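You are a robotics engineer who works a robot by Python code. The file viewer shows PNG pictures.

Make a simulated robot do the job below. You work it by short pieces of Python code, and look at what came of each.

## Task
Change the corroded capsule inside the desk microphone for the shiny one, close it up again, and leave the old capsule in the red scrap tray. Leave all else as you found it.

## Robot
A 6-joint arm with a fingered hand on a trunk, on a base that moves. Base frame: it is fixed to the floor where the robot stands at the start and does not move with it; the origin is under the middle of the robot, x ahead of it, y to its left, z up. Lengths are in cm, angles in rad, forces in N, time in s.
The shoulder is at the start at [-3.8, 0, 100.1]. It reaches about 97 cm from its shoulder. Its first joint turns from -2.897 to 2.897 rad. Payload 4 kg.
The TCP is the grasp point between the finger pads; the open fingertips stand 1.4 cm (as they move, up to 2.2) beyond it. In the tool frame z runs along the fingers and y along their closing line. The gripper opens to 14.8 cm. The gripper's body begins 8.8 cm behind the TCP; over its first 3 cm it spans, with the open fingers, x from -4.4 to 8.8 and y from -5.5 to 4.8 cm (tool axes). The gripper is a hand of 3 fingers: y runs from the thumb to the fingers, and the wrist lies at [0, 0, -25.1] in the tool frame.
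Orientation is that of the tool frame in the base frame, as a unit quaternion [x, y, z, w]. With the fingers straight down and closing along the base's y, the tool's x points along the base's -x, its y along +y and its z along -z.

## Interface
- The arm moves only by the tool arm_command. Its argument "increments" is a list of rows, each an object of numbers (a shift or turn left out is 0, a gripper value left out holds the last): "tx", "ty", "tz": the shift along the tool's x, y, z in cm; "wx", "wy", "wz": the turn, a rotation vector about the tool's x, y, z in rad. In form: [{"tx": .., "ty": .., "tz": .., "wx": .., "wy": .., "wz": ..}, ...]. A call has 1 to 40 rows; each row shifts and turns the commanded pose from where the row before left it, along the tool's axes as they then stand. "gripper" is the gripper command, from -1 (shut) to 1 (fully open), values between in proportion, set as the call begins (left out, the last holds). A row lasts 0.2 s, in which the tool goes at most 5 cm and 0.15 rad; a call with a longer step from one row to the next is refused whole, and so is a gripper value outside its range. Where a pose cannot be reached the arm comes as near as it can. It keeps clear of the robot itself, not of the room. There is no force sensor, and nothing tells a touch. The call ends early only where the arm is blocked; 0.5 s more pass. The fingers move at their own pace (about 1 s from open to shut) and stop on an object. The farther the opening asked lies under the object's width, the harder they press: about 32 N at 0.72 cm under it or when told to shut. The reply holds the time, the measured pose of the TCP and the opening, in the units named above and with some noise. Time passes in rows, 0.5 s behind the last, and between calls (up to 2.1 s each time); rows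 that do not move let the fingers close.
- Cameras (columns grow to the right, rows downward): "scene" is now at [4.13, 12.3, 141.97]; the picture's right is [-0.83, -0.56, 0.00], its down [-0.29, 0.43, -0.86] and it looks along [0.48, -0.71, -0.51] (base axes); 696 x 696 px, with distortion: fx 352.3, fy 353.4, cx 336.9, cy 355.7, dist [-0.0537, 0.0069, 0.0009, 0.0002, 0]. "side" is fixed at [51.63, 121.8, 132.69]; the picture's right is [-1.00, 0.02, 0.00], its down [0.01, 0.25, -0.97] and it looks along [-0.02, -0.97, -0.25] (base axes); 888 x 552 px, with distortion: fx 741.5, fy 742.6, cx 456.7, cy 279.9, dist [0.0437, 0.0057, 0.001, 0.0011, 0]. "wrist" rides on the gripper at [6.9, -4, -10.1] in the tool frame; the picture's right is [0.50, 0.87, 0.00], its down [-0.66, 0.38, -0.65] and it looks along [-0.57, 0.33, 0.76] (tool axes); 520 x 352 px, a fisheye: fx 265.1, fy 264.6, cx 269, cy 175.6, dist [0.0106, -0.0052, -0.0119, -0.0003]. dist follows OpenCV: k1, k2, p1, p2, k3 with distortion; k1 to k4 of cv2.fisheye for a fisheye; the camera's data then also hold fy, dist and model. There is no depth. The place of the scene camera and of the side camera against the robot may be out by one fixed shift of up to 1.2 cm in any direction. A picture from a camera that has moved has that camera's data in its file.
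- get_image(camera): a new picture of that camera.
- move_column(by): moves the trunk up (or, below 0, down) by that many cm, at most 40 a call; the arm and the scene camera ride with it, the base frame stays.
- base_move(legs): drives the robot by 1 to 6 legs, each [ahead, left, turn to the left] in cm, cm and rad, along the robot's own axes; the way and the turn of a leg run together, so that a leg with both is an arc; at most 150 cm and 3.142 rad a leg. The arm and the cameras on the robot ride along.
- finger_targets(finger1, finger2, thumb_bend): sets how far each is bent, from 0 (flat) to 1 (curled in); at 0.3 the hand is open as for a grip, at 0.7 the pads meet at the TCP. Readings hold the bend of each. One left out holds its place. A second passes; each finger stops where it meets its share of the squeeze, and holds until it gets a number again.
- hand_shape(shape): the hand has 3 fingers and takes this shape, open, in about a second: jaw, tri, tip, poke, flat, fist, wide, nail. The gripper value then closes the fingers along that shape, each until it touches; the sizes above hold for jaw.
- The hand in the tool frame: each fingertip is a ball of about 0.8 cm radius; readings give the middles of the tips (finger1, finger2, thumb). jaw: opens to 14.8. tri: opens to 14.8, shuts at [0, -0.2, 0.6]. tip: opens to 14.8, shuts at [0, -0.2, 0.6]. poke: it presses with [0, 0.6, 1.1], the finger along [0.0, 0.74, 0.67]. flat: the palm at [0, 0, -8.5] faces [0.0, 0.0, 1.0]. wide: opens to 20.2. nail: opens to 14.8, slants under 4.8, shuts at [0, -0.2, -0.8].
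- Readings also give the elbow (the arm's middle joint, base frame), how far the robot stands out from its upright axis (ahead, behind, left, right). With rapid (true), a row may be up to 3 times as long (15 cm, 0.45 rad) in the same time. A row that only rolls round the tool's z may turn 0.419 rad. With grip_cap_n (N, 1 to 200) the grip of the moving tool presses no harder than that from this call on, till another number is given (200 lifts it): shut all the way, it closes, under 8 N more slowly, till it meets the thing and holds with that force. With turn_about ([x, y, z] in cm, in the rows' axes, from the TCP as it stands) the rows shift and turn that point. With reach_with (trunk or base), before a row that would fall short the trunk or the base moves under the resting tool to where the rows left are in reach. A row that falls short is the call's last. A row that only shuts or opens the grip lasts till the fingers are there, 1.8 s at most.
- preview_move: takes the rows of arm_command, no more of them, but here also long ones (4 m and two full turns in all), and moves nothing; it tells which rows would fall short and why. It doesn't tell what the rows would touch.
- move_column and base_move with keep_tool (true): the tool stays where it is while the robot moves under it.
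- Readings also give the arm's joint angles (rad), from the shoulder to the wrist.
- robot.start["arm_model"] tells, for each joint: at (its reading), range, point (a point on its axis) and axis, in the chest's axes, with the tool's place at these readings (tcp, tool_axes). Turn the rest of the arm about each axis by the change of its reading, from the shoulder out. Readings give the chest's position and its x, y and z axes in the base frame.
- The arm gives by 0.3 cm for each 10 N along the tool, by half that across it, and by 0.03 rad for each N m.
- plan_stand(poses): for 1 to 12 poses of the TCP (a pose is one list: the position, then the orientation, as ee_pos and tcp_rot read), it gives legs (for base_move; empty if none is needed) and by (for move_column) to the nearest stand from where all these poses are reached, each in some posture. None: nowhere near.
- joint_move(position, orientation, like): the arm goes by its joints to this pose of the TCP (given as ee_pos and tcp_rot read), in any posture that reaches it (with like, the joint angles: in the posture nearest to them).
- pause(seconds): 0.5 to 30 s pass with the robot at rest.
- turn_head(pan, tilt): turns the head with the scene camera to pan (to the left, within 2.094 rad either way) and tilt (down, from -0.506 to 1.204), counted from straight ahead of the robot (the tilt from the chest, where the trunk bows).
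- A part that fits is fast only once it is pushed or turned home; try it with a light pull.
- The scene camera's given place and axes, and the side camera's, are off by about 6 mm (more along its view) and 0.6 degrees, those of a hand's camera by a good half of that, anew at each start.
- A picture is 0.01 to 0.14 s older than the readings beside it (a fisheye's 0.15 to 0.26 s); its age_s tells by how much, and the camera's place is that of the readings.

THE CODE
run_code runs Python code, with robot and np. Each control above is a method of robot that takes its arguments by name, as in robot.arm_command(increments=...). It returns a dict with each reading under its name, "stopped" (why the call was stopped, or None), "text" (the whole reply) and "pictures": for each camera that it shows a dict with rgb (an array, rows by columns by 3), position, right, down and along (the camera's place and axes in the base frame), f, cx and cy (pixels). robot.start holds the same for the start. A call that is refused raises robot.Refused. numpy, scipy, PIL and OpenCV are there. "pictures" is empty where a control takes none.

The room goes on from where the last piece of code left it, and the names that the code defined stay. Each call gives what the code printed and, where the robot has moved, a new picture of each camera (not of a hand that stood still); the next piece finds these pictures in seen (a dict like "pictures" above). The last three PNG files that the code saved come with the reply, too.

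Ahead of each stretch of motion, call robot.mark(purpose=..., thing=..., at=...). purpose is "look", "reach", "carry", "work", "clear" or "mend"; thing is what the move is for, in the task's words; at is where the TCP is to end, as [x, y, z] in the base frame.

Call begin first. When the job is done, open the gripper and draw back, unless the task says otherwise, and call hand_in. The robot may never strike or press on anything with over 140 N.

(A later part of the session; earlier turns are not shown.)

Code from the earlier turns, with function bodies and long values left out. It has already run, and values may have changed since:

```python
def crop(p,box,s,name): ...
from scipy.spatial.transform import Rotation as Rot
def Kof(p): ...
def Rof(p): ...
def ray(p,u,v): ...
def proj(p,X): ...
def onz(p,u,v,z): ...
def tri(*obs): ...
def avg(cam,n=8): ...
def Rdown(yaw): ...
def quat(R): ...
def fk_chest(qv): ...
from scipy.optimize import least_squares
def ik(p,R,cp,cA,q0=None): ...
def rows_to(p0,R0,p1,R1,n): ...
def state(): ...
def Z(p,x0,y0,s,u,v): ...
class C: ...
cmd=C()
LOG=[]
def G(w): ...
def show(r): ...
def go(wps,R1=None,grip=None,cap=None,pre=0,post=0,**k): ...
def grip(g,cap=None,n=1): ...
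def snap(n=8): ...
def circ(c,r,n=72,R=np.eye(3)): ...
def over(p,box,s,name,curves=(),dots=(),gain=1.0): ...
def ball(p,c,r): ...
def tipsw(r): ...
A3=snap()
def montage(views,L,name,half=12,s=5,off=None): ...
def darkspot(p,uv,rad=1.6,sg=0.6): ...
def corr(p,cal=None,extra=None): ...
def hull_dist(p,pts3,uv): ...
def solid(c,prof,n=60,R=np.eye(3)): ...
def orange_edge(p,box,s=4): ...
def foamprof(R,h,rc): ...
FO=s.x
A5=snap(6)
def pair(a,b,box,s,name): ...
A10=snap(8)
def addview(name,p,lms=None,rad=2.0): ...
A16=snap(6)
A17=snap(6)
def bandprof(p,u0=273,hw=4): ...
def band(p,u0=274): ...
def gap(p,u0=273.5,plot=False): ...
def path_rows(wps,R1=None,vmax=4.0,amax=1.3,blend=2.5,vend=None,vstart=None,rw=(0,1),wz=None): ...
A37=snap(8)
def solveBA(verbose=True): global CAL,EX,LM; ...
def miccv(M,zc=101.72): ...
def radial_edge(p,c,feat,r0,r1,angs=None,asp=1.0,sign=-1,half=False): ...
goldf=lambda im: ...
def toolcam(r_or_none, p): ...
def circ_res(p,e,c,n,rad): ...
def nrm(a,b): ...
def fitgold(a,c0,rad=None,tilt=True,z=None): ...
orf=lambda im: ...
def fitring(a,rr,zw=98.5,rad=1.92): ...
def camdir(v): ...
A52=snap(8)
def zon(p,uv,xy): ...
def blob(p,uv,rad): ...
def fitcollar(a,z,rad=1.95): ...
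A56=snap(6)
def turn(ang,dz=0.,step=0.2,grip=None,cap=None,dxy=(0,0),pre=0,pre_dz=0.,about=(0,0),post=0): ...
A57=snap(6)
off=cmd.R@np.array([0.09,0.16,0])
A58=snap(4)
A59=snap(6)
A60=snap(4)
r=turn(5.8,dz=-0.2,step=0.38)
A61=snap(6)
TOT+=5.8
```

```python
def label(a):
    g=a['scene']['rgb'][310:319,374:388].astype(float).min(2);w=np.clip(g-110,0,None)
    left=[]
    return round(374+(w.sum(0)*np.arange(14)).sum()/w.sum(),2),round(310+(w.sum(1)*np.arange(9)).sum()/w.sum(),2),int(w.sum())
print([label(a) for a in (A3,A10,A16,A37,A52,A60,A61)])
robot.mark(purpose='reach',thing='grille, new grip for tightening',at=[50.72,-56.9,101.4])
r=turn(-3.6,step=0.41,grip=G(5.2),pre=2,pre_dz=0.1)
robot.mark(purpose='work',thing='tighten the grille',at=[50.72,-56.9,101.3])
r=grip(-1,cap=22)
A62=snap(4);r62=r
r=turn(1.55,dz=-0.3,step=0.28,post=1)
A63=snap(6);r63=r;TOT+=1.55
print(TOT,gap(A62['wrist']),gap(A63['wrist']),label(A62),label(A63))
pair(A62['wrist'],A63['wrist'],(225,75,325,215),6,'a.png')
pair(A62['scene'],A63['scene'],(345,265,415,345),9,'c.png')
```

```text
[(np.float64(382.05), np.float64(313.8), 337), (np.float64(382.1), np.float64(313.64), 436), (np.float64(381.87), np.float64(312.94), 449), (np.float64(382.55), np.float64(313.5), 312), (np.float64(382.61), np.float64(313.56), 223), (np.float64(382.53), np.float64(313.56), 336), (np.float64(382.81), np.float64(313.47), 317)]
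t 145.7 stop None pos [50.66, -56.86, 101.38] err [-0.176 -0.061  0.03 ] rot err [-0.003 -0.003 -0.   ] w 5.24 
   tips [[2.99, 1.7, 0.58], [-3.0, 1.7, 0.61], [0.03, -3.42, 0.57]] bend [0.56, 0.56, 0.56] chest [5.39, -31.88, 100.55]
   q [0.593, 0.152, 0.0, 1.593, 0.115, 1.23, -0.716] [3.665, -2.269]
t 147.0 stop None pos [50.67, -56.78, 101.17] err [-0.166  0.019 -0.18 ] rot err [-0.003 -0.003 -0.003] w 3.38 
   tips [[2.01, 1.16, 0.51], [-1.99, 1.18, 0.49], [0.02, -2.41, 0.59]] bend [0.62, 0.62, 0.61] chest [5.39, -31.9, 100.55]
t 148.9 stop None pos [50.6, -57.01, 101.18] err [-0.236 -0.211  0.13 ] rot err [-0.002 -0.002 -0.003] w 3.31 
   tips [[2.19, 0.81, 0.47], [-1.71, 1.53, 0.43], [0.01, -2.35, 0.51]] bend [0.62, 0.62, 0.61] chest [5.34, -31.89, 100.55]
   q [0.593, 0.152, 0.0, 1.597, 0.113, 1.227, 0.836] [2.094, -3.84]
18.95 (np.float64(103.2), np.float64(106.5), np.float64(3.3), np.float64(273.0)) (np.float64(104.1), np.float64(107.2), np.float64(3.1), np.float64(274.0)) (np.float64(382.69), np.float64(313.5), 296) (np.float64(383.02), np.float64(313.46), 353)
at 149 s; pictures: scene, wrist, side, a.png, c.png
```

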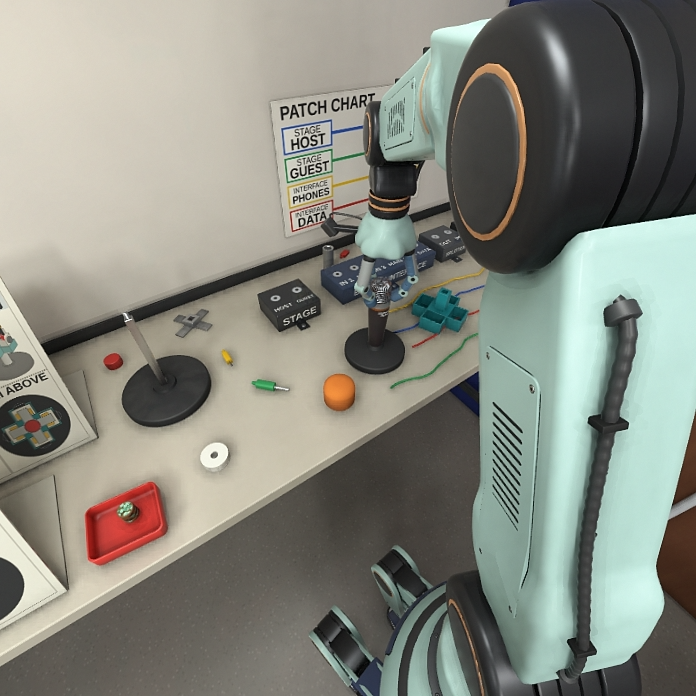

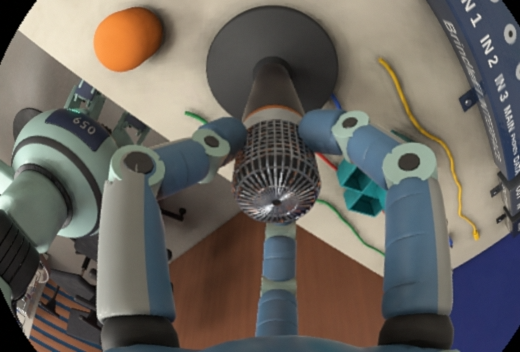

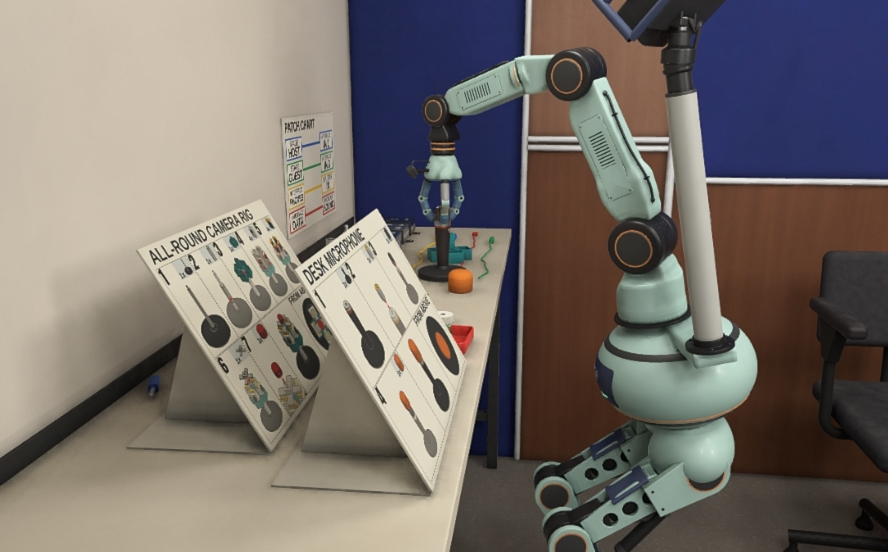

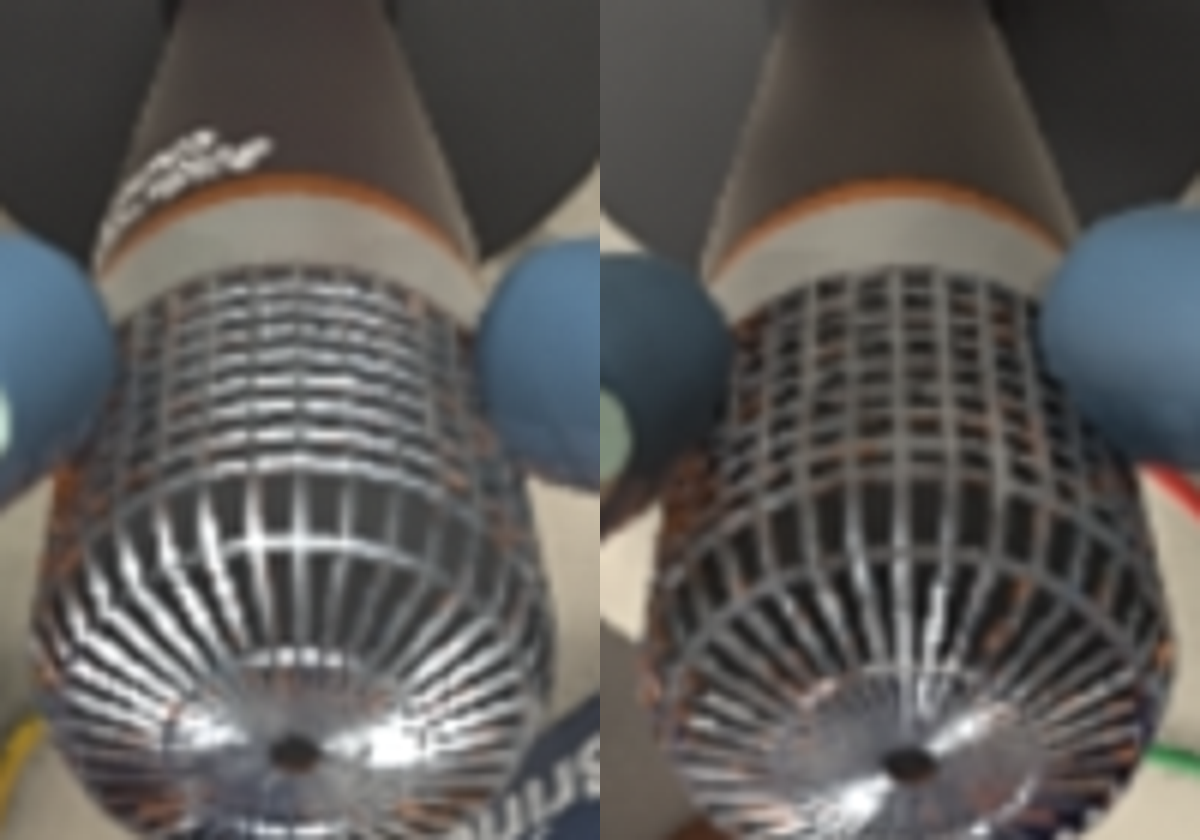

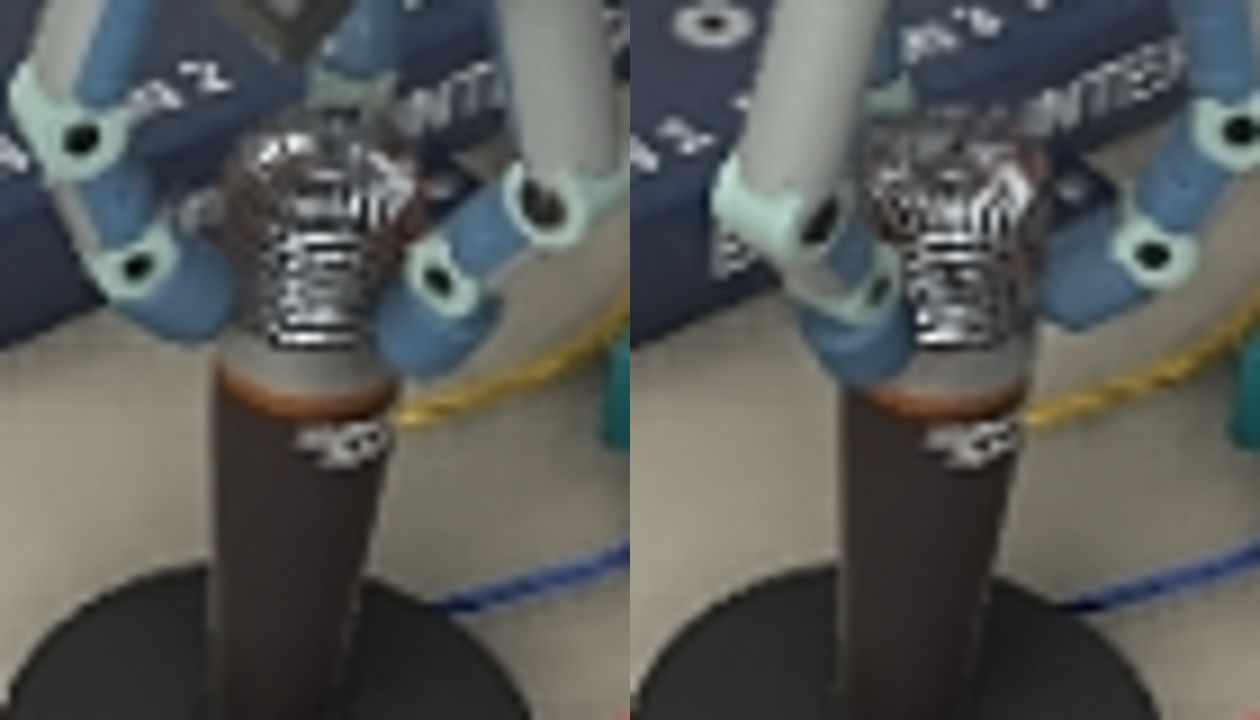

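```python
r=turn(0.25,dz=-0.05,step=0.1,post=1)
A64=snap(6);r64=r;TOT+=.25
print(TOT,gap(A64['wrist']),label(A63),label(A64))
pair(A63['wrist'],A64['wrist'],(225,75,325,215),6,'a.png')
pair(A63['scene'],A64['scene'],(345,265,415,345),9,'c.png')
pair(A63['side'],A64['side'],(422,195,464,245),16,'b.png')
```

```text
t 150.3 stop None pos [50.61, -56.94, 101.17] err [-0.226 -0.141  0.17 ] rot err [-0.002  0.002  0.007] w 3.29 
   tips [[2.19, 0.81, 0.47], [-1.76, 1.53, 0.48], [0.01, -2.35, 0.51]] bend [0.62, 0.62, 0.61] chest [5.36, -31.89, 100.55]
   q [0.593, 0.155, 0.0, 1.592, 0.113, 1.232, 1.077] [1.92, -4.014]
19.2 (np.float64(104.9), np.float64(108.1), np.float64(3.2), np.float64(274.0)) (np.float64(383.02), np.float64(313.46), 353) (np.float64(382.93), np.float64(313.41), 374)
at 150 s; pictures: scene, wrist, side, a.png, c.png, b.png
```

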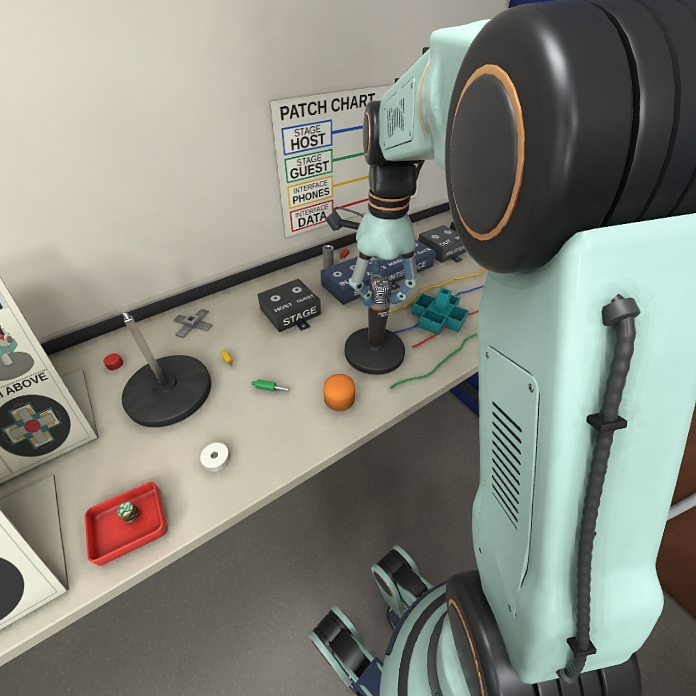

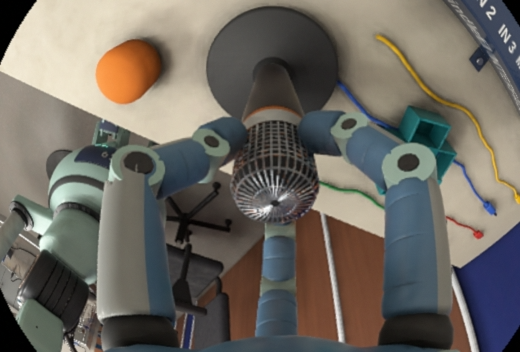

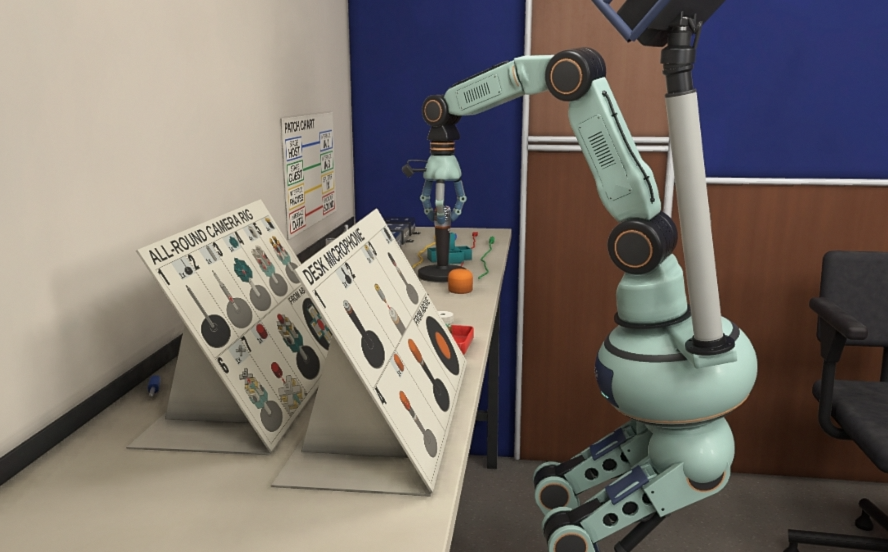

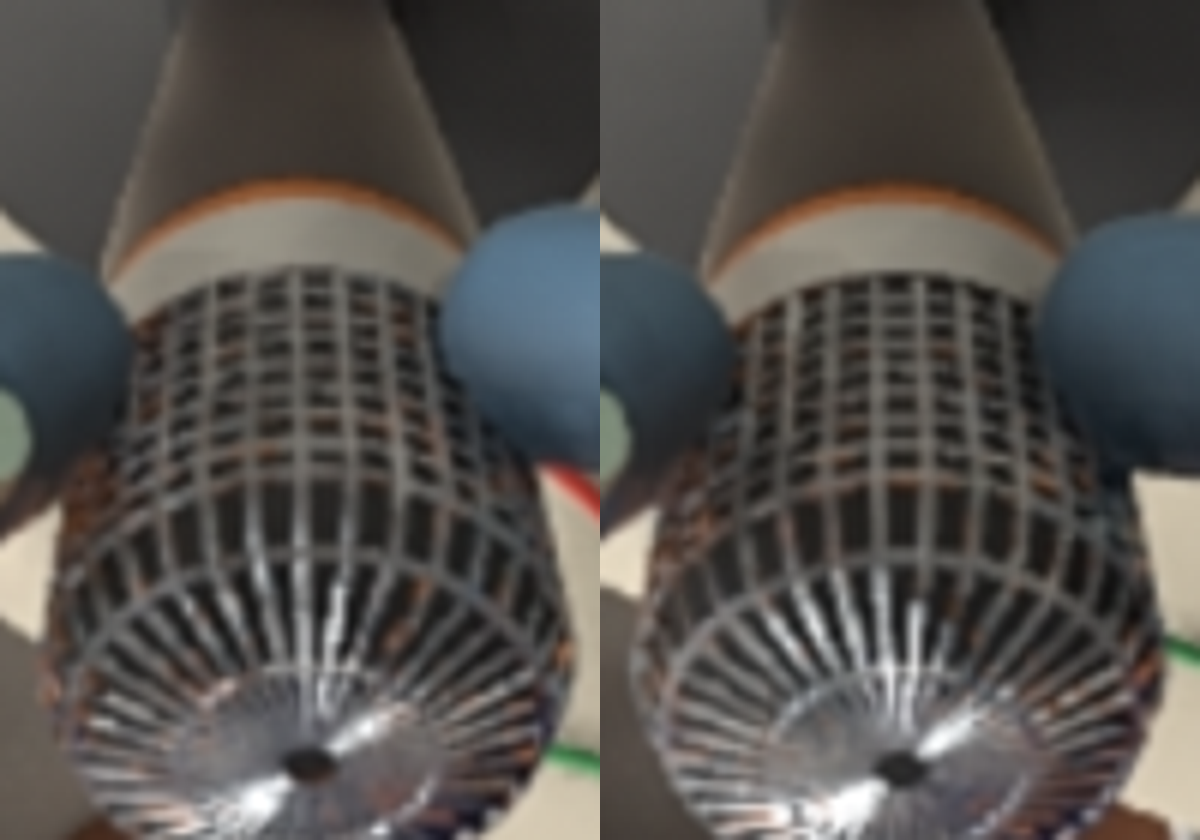

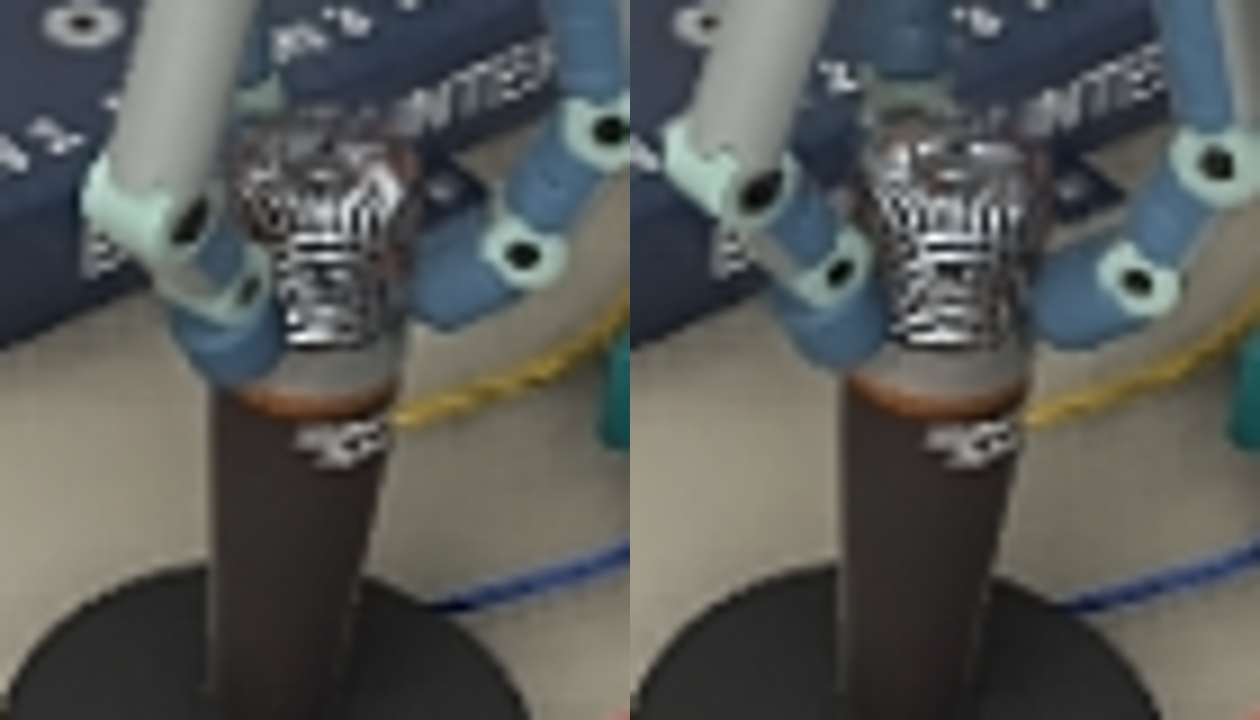

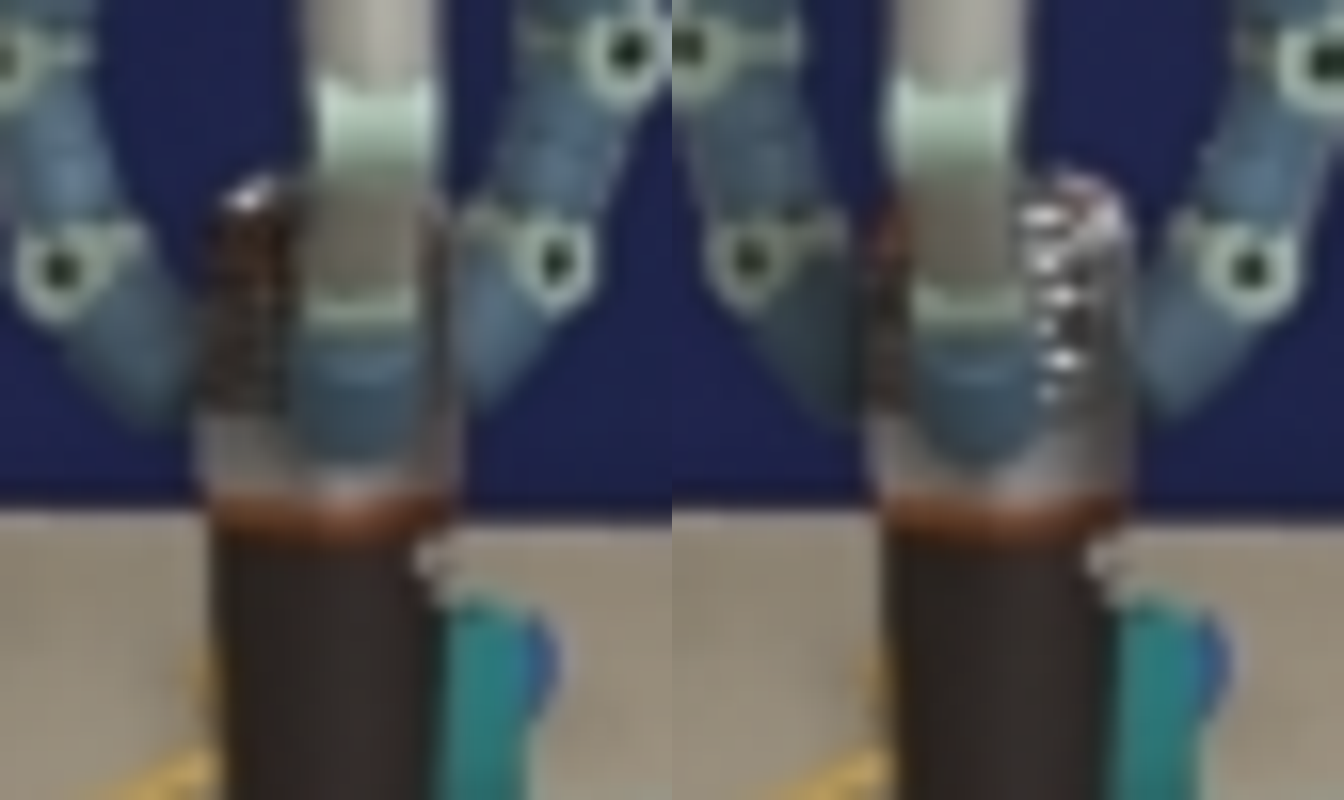

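```python
robot.mark(purpose='clear',thing='grille',at=[50.7,-56.9,107.5])
r=grip(G(7.8),cap=18)
A65=snap(4);r65=r
print(gap(A65['wrist']))
FQ=np.array([46.55,-43.62])
RF=Rdown(np.radians(-45.0))
robot.mark(purpose='reach',thing='foam cap',at=[*FQ,88.5])
r=go([[*cmd.p[:2],108.5],[48.0,-48.0,107.5],[FQ[0]+.15,FQ[1]+.1,101.0],[FQ[0]+.15,FQ[1]+.1,93.0]],RF,vmax=3.5,amax=1.0,blend=2.5,rw=(0.15,0.9),post=1)
A66=snap(8);r66=r
w=corr(A66['wrist']);Sx=corr(A65['scene']);Dx=corr(A65['side'])
E=[(w,orange_edge(w,(215,55,335,190))),(Sx,orange_edge(Sx,(315,365,365,420))),(Dx,orange_edge(Dx,(442,262,480,298)))]
s=least_squares(lambda x:np.concatenate([hull_dist(p,solid(x[:3],foamprof(*x[3:])),e) for p,e in E]),[46.5,-43.6,86.2,*FO[3:]],loss='soft_l1',f_scale=.5);print(s.x);F2=s.x
over(w,(200,50,350,200),6,'a.png',[circ(F2[:3]+[0,0,z],r_) for r_,z in foamprof(*F2[3:])[1::2]])
pair(A10['scene'],A66['scene'],(345,265,415,380),8,'b.png')
pair(A10['side'],A65['side'],(422,195,464,245),16,'c.png')
```

```text
t 151.5 stop None pos [50.68, -56.8, 101.12] err [-0.156 -0.001  0.12 ] rot err [ 0.002 -0.    -0.001] w 7.83 
   tips [[3.99, 2.32, 0.61], [-4.09, 2.48, 0.61], [-0.02, -4.68, 0.56]] bend [0.49, 0.48, 0.49] chest [5.39, -31.88, 100.55]
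(np.float64(108.3), np.float64(111.6), np.float64(3.3), np.float64(275.0))
t 154.5 stop None pos [46.52, -43.54, 93.09] err [-0.18 -0.02  0.09] rot err [ 0.001  0.002 -0.003] w 7.84 
   tips [[3.99, 2.32, 0.61], [-4.09, 2.48, 0.61], [-0.02, -4.68, 0.56]] bend [0.49, 0.49, 0.49] chest [5.39, -31.88, 100.55]
[ 46.518 -43.56   86.257   2.71    4.869   1.356]
at 155 s; pictures: scene, wrist, side, a.png, b.png, c.png
```

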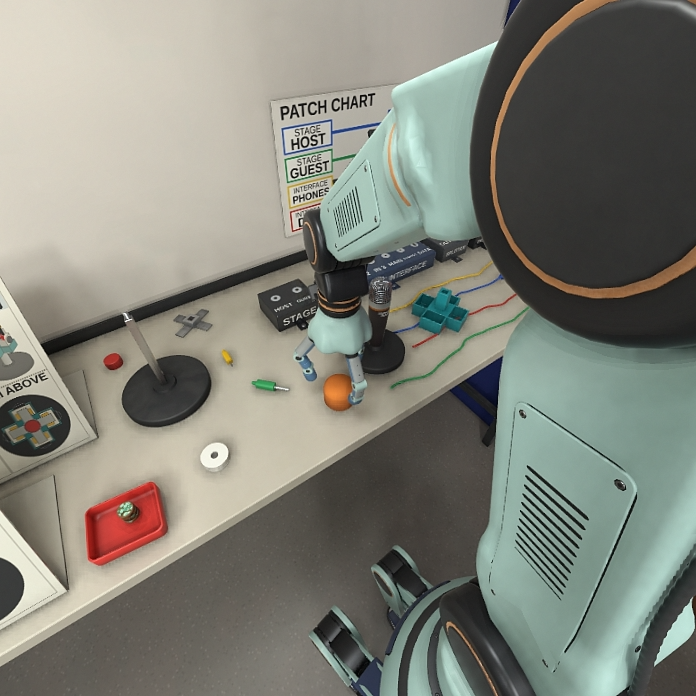

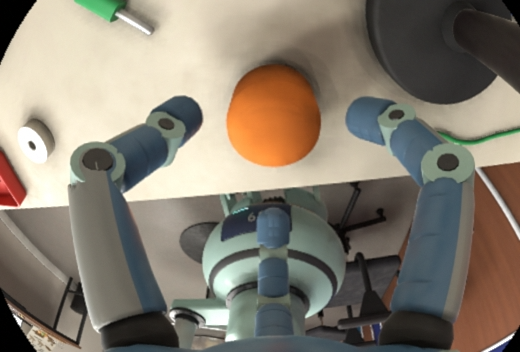

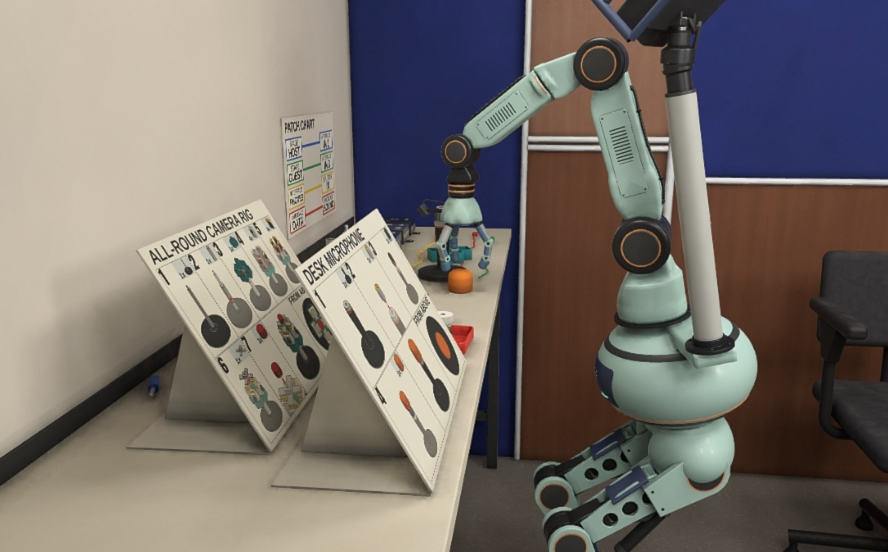

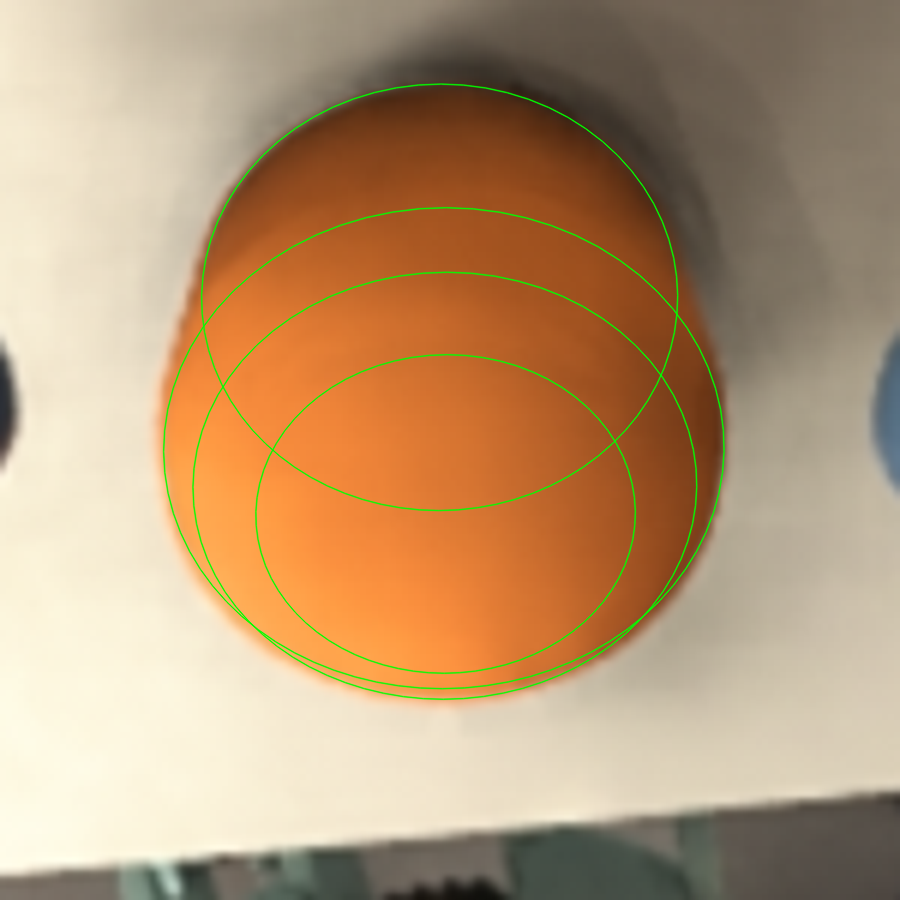

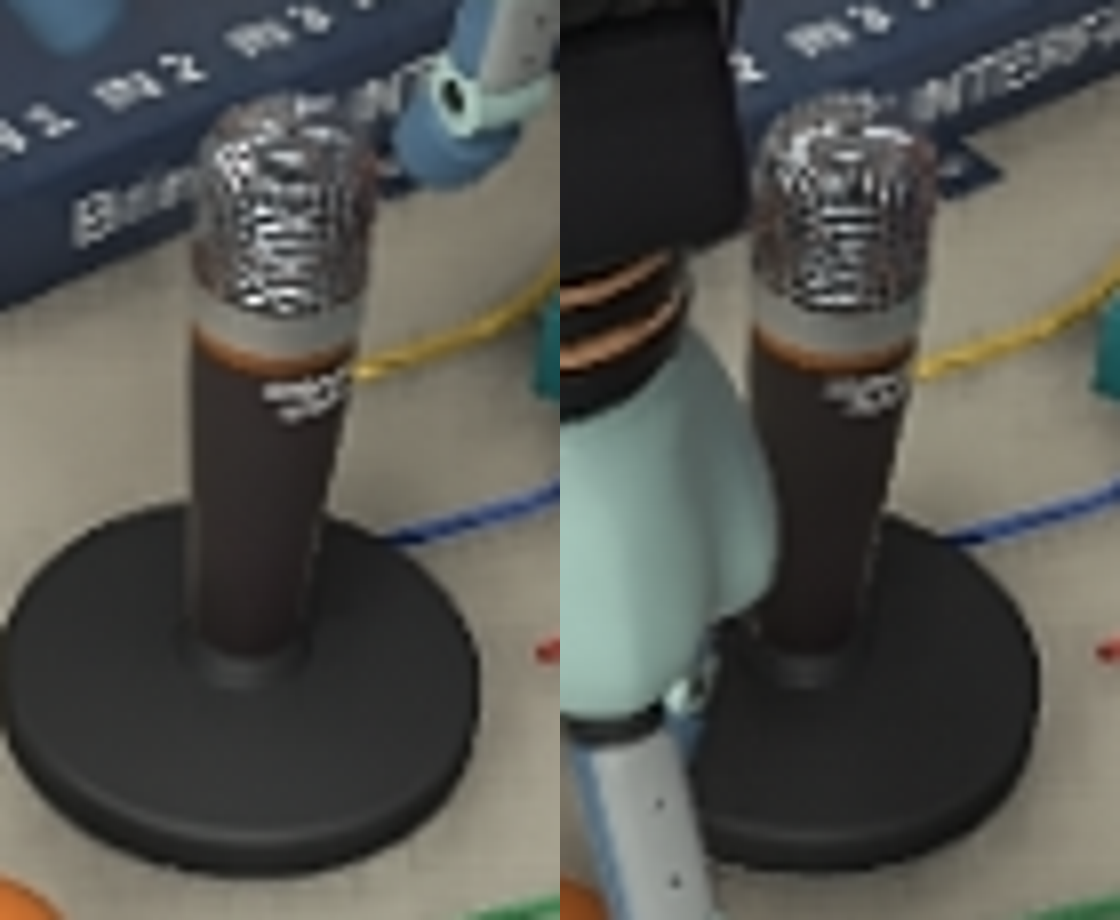

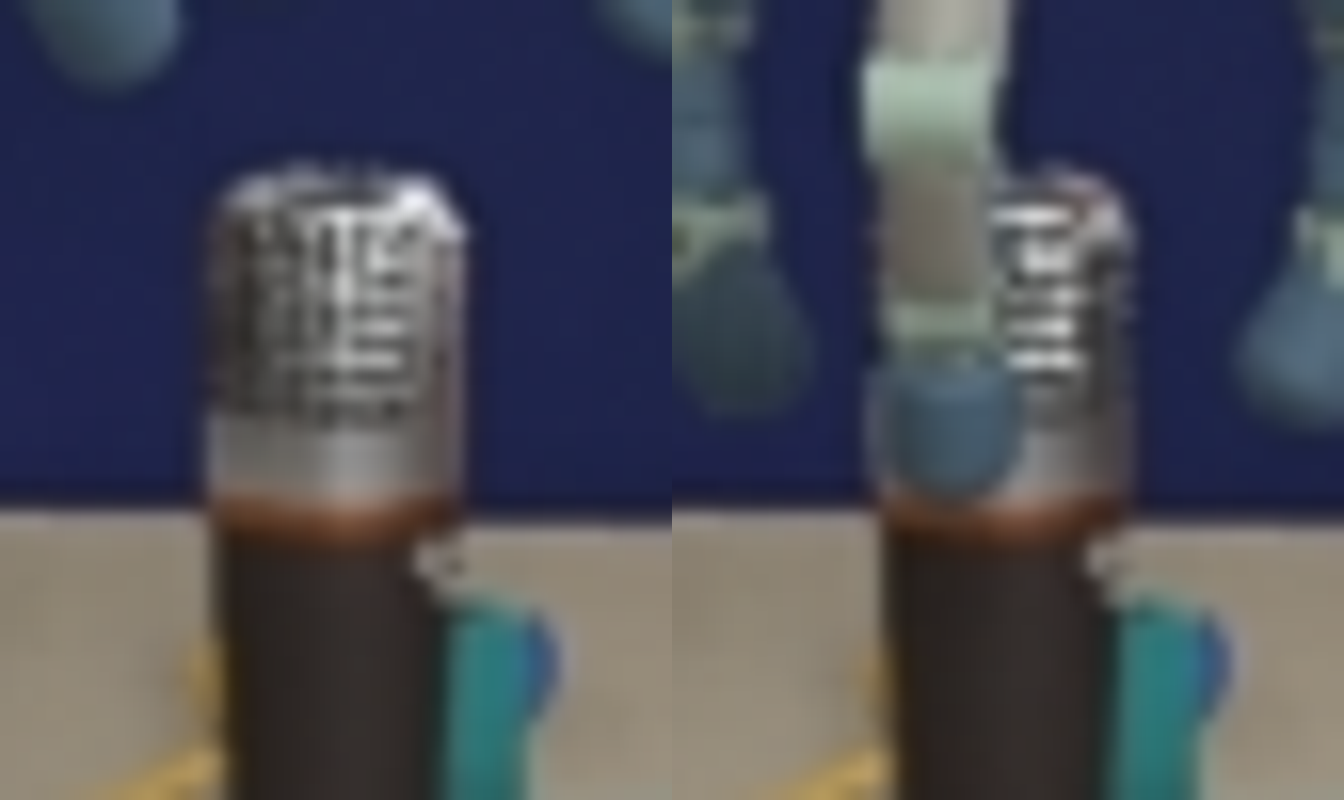

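```python
r=go([cmd.p+[0.03,0.0,88.52-r66['ee_pos'][2]]],vmax=1.8,amax=0.8)
A67=snap(4);r67=r
r=grip(-1,cap=18)
A68=snap(6);r68=r
pair(A67['wrist'],A68['wrist'],(195,80,355,250),4,'a.png')
pair(A5['wrist'],A68['wrist'],(195,80,355,250),4,'b.png')
```

```text
t 155.8 stop None pos [46.66, -43.57, 88.59] err [-0.07 -0.05  0.16] rot err [-0.001  0.003 -0.003] w 7.84 
   tips [[3.99, 2.32, 0.61], [-4.09, 2.48, 0.61], [-0.02, -4.68, 0.56]] bend [0.49, 0.49, 0.49] chest [5.4, -31.89, 100.55]
t 157.3 stop None pos [46.65, -43.57, 88.64] err [-0.08 -0.05  0.21] rot err [ 0.001  0.002 -0.003] w 5.1 
   tips [[2.93, 1.67, 0.6], [-2.95, 1.68, 0.56], [-0.01, -3.16, 0.54]] bend [0.56, 0.56, 0.57] chest [5.39, -31.88, 100.55]
at 157 s; pictures: scene, wrist, side, a.png, b.png
```

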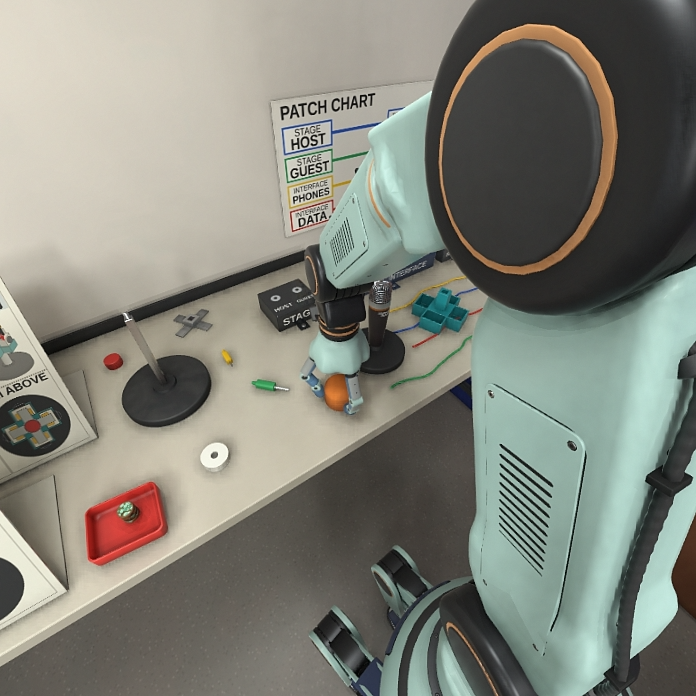

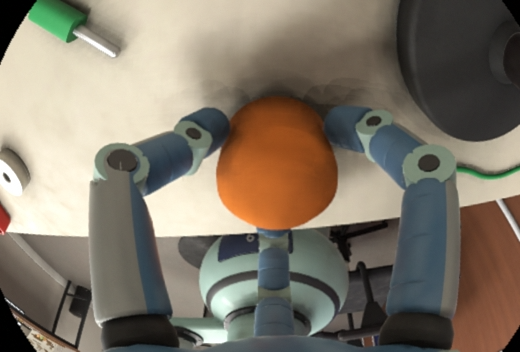

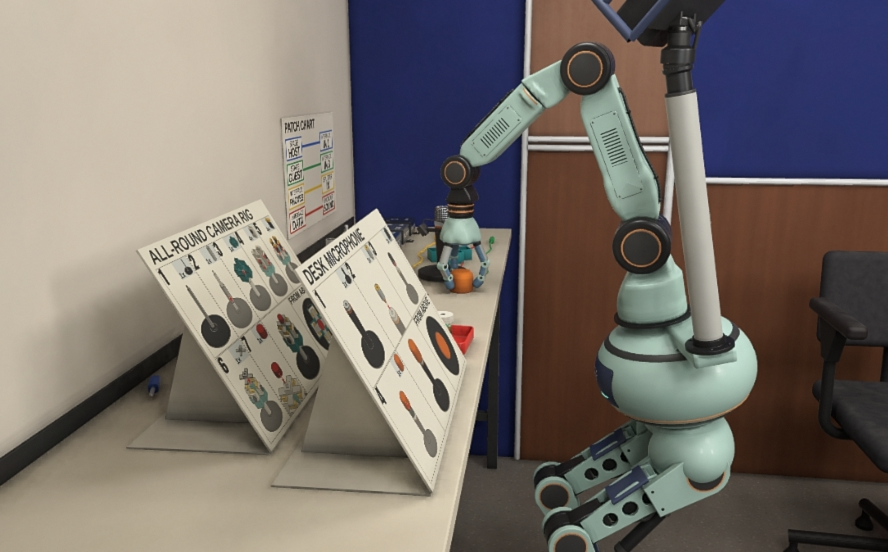

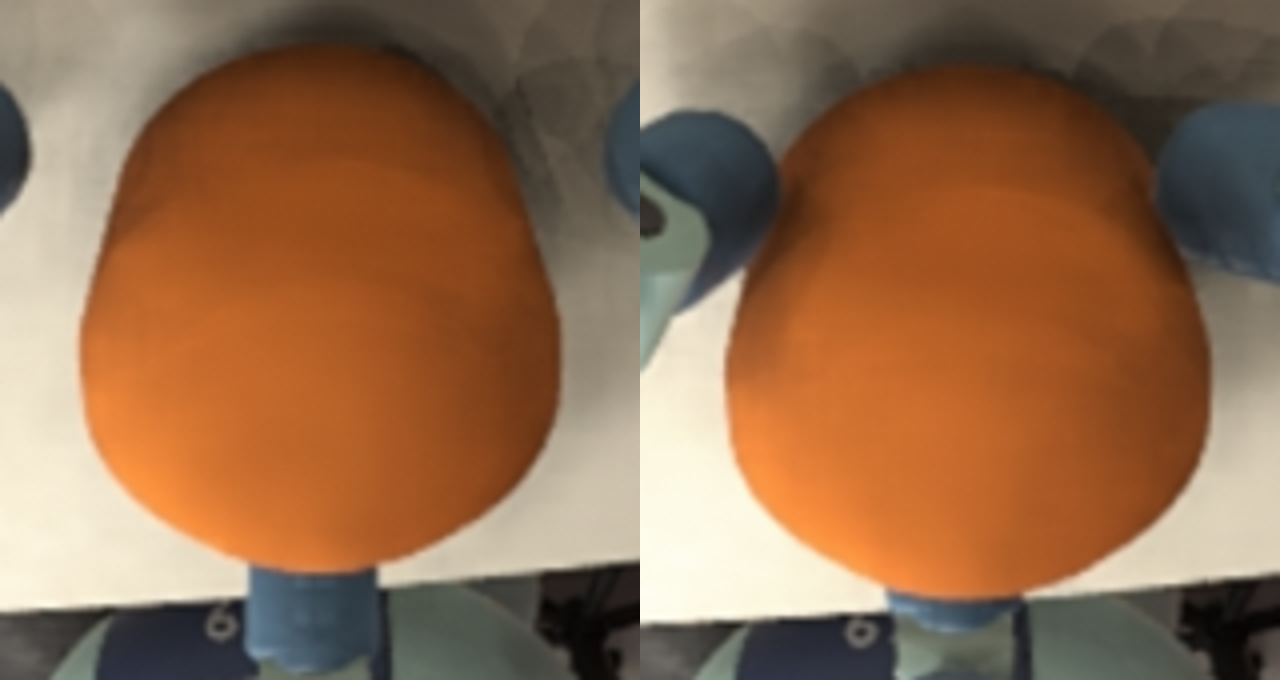

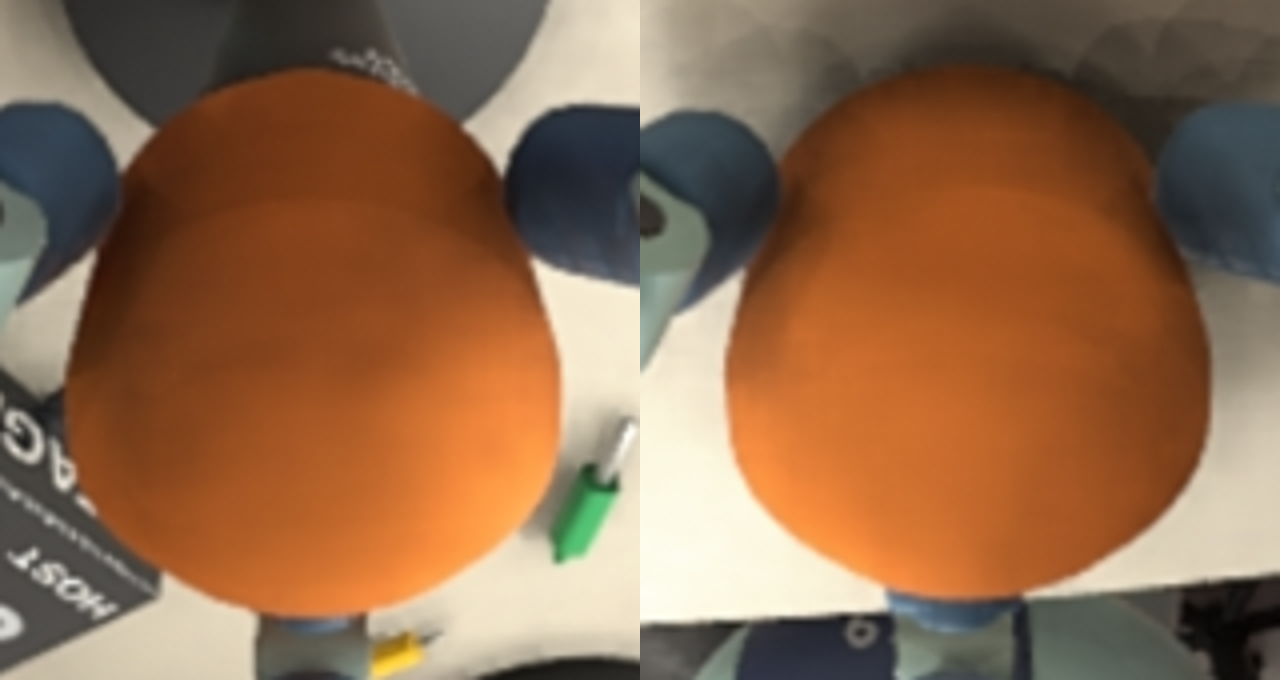

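```python
HF=np.array([50.9,-56.72])
robot.mark(purpose='carry',thing='foam cap, back onto the grille',at=[50.73,-56.8,102.7])
r=go([[*cmd.p[:2],102.5],[48.3,-48.8,109.6],[*HF,110.0],[*HF,107.0]],vmax=3.5,amax=1.0,blend=2.5,vend=(0.8,0.7),post=2)
A69=snap(8);r69=r
over(A69['wrist'],(195,40,355,250),5,'a.png',gain=1.2)
over(A69['side'],(420,175,466,240),16,'b.png')
over(A69['scene'],(355,245,410,325),13,'c.png')
```

```text
t 160.7 stop None pos [50.84, -56.6, 107.08] err [-0.06  0.12  0.08] rot err [ 0.002 -0.001 -0.   ] w 5.16 
   tips [[2.9, 1.56, 0.5], [-2.95, 1.68, 0.56], [0.03, -3.02, 0.5]] bend [0.57, 0.56, 0.57] chest [5.39, -31.88, 100.55]
at 161 s; pictures: scene, wrist, side, a.png, b.png, c.png
```

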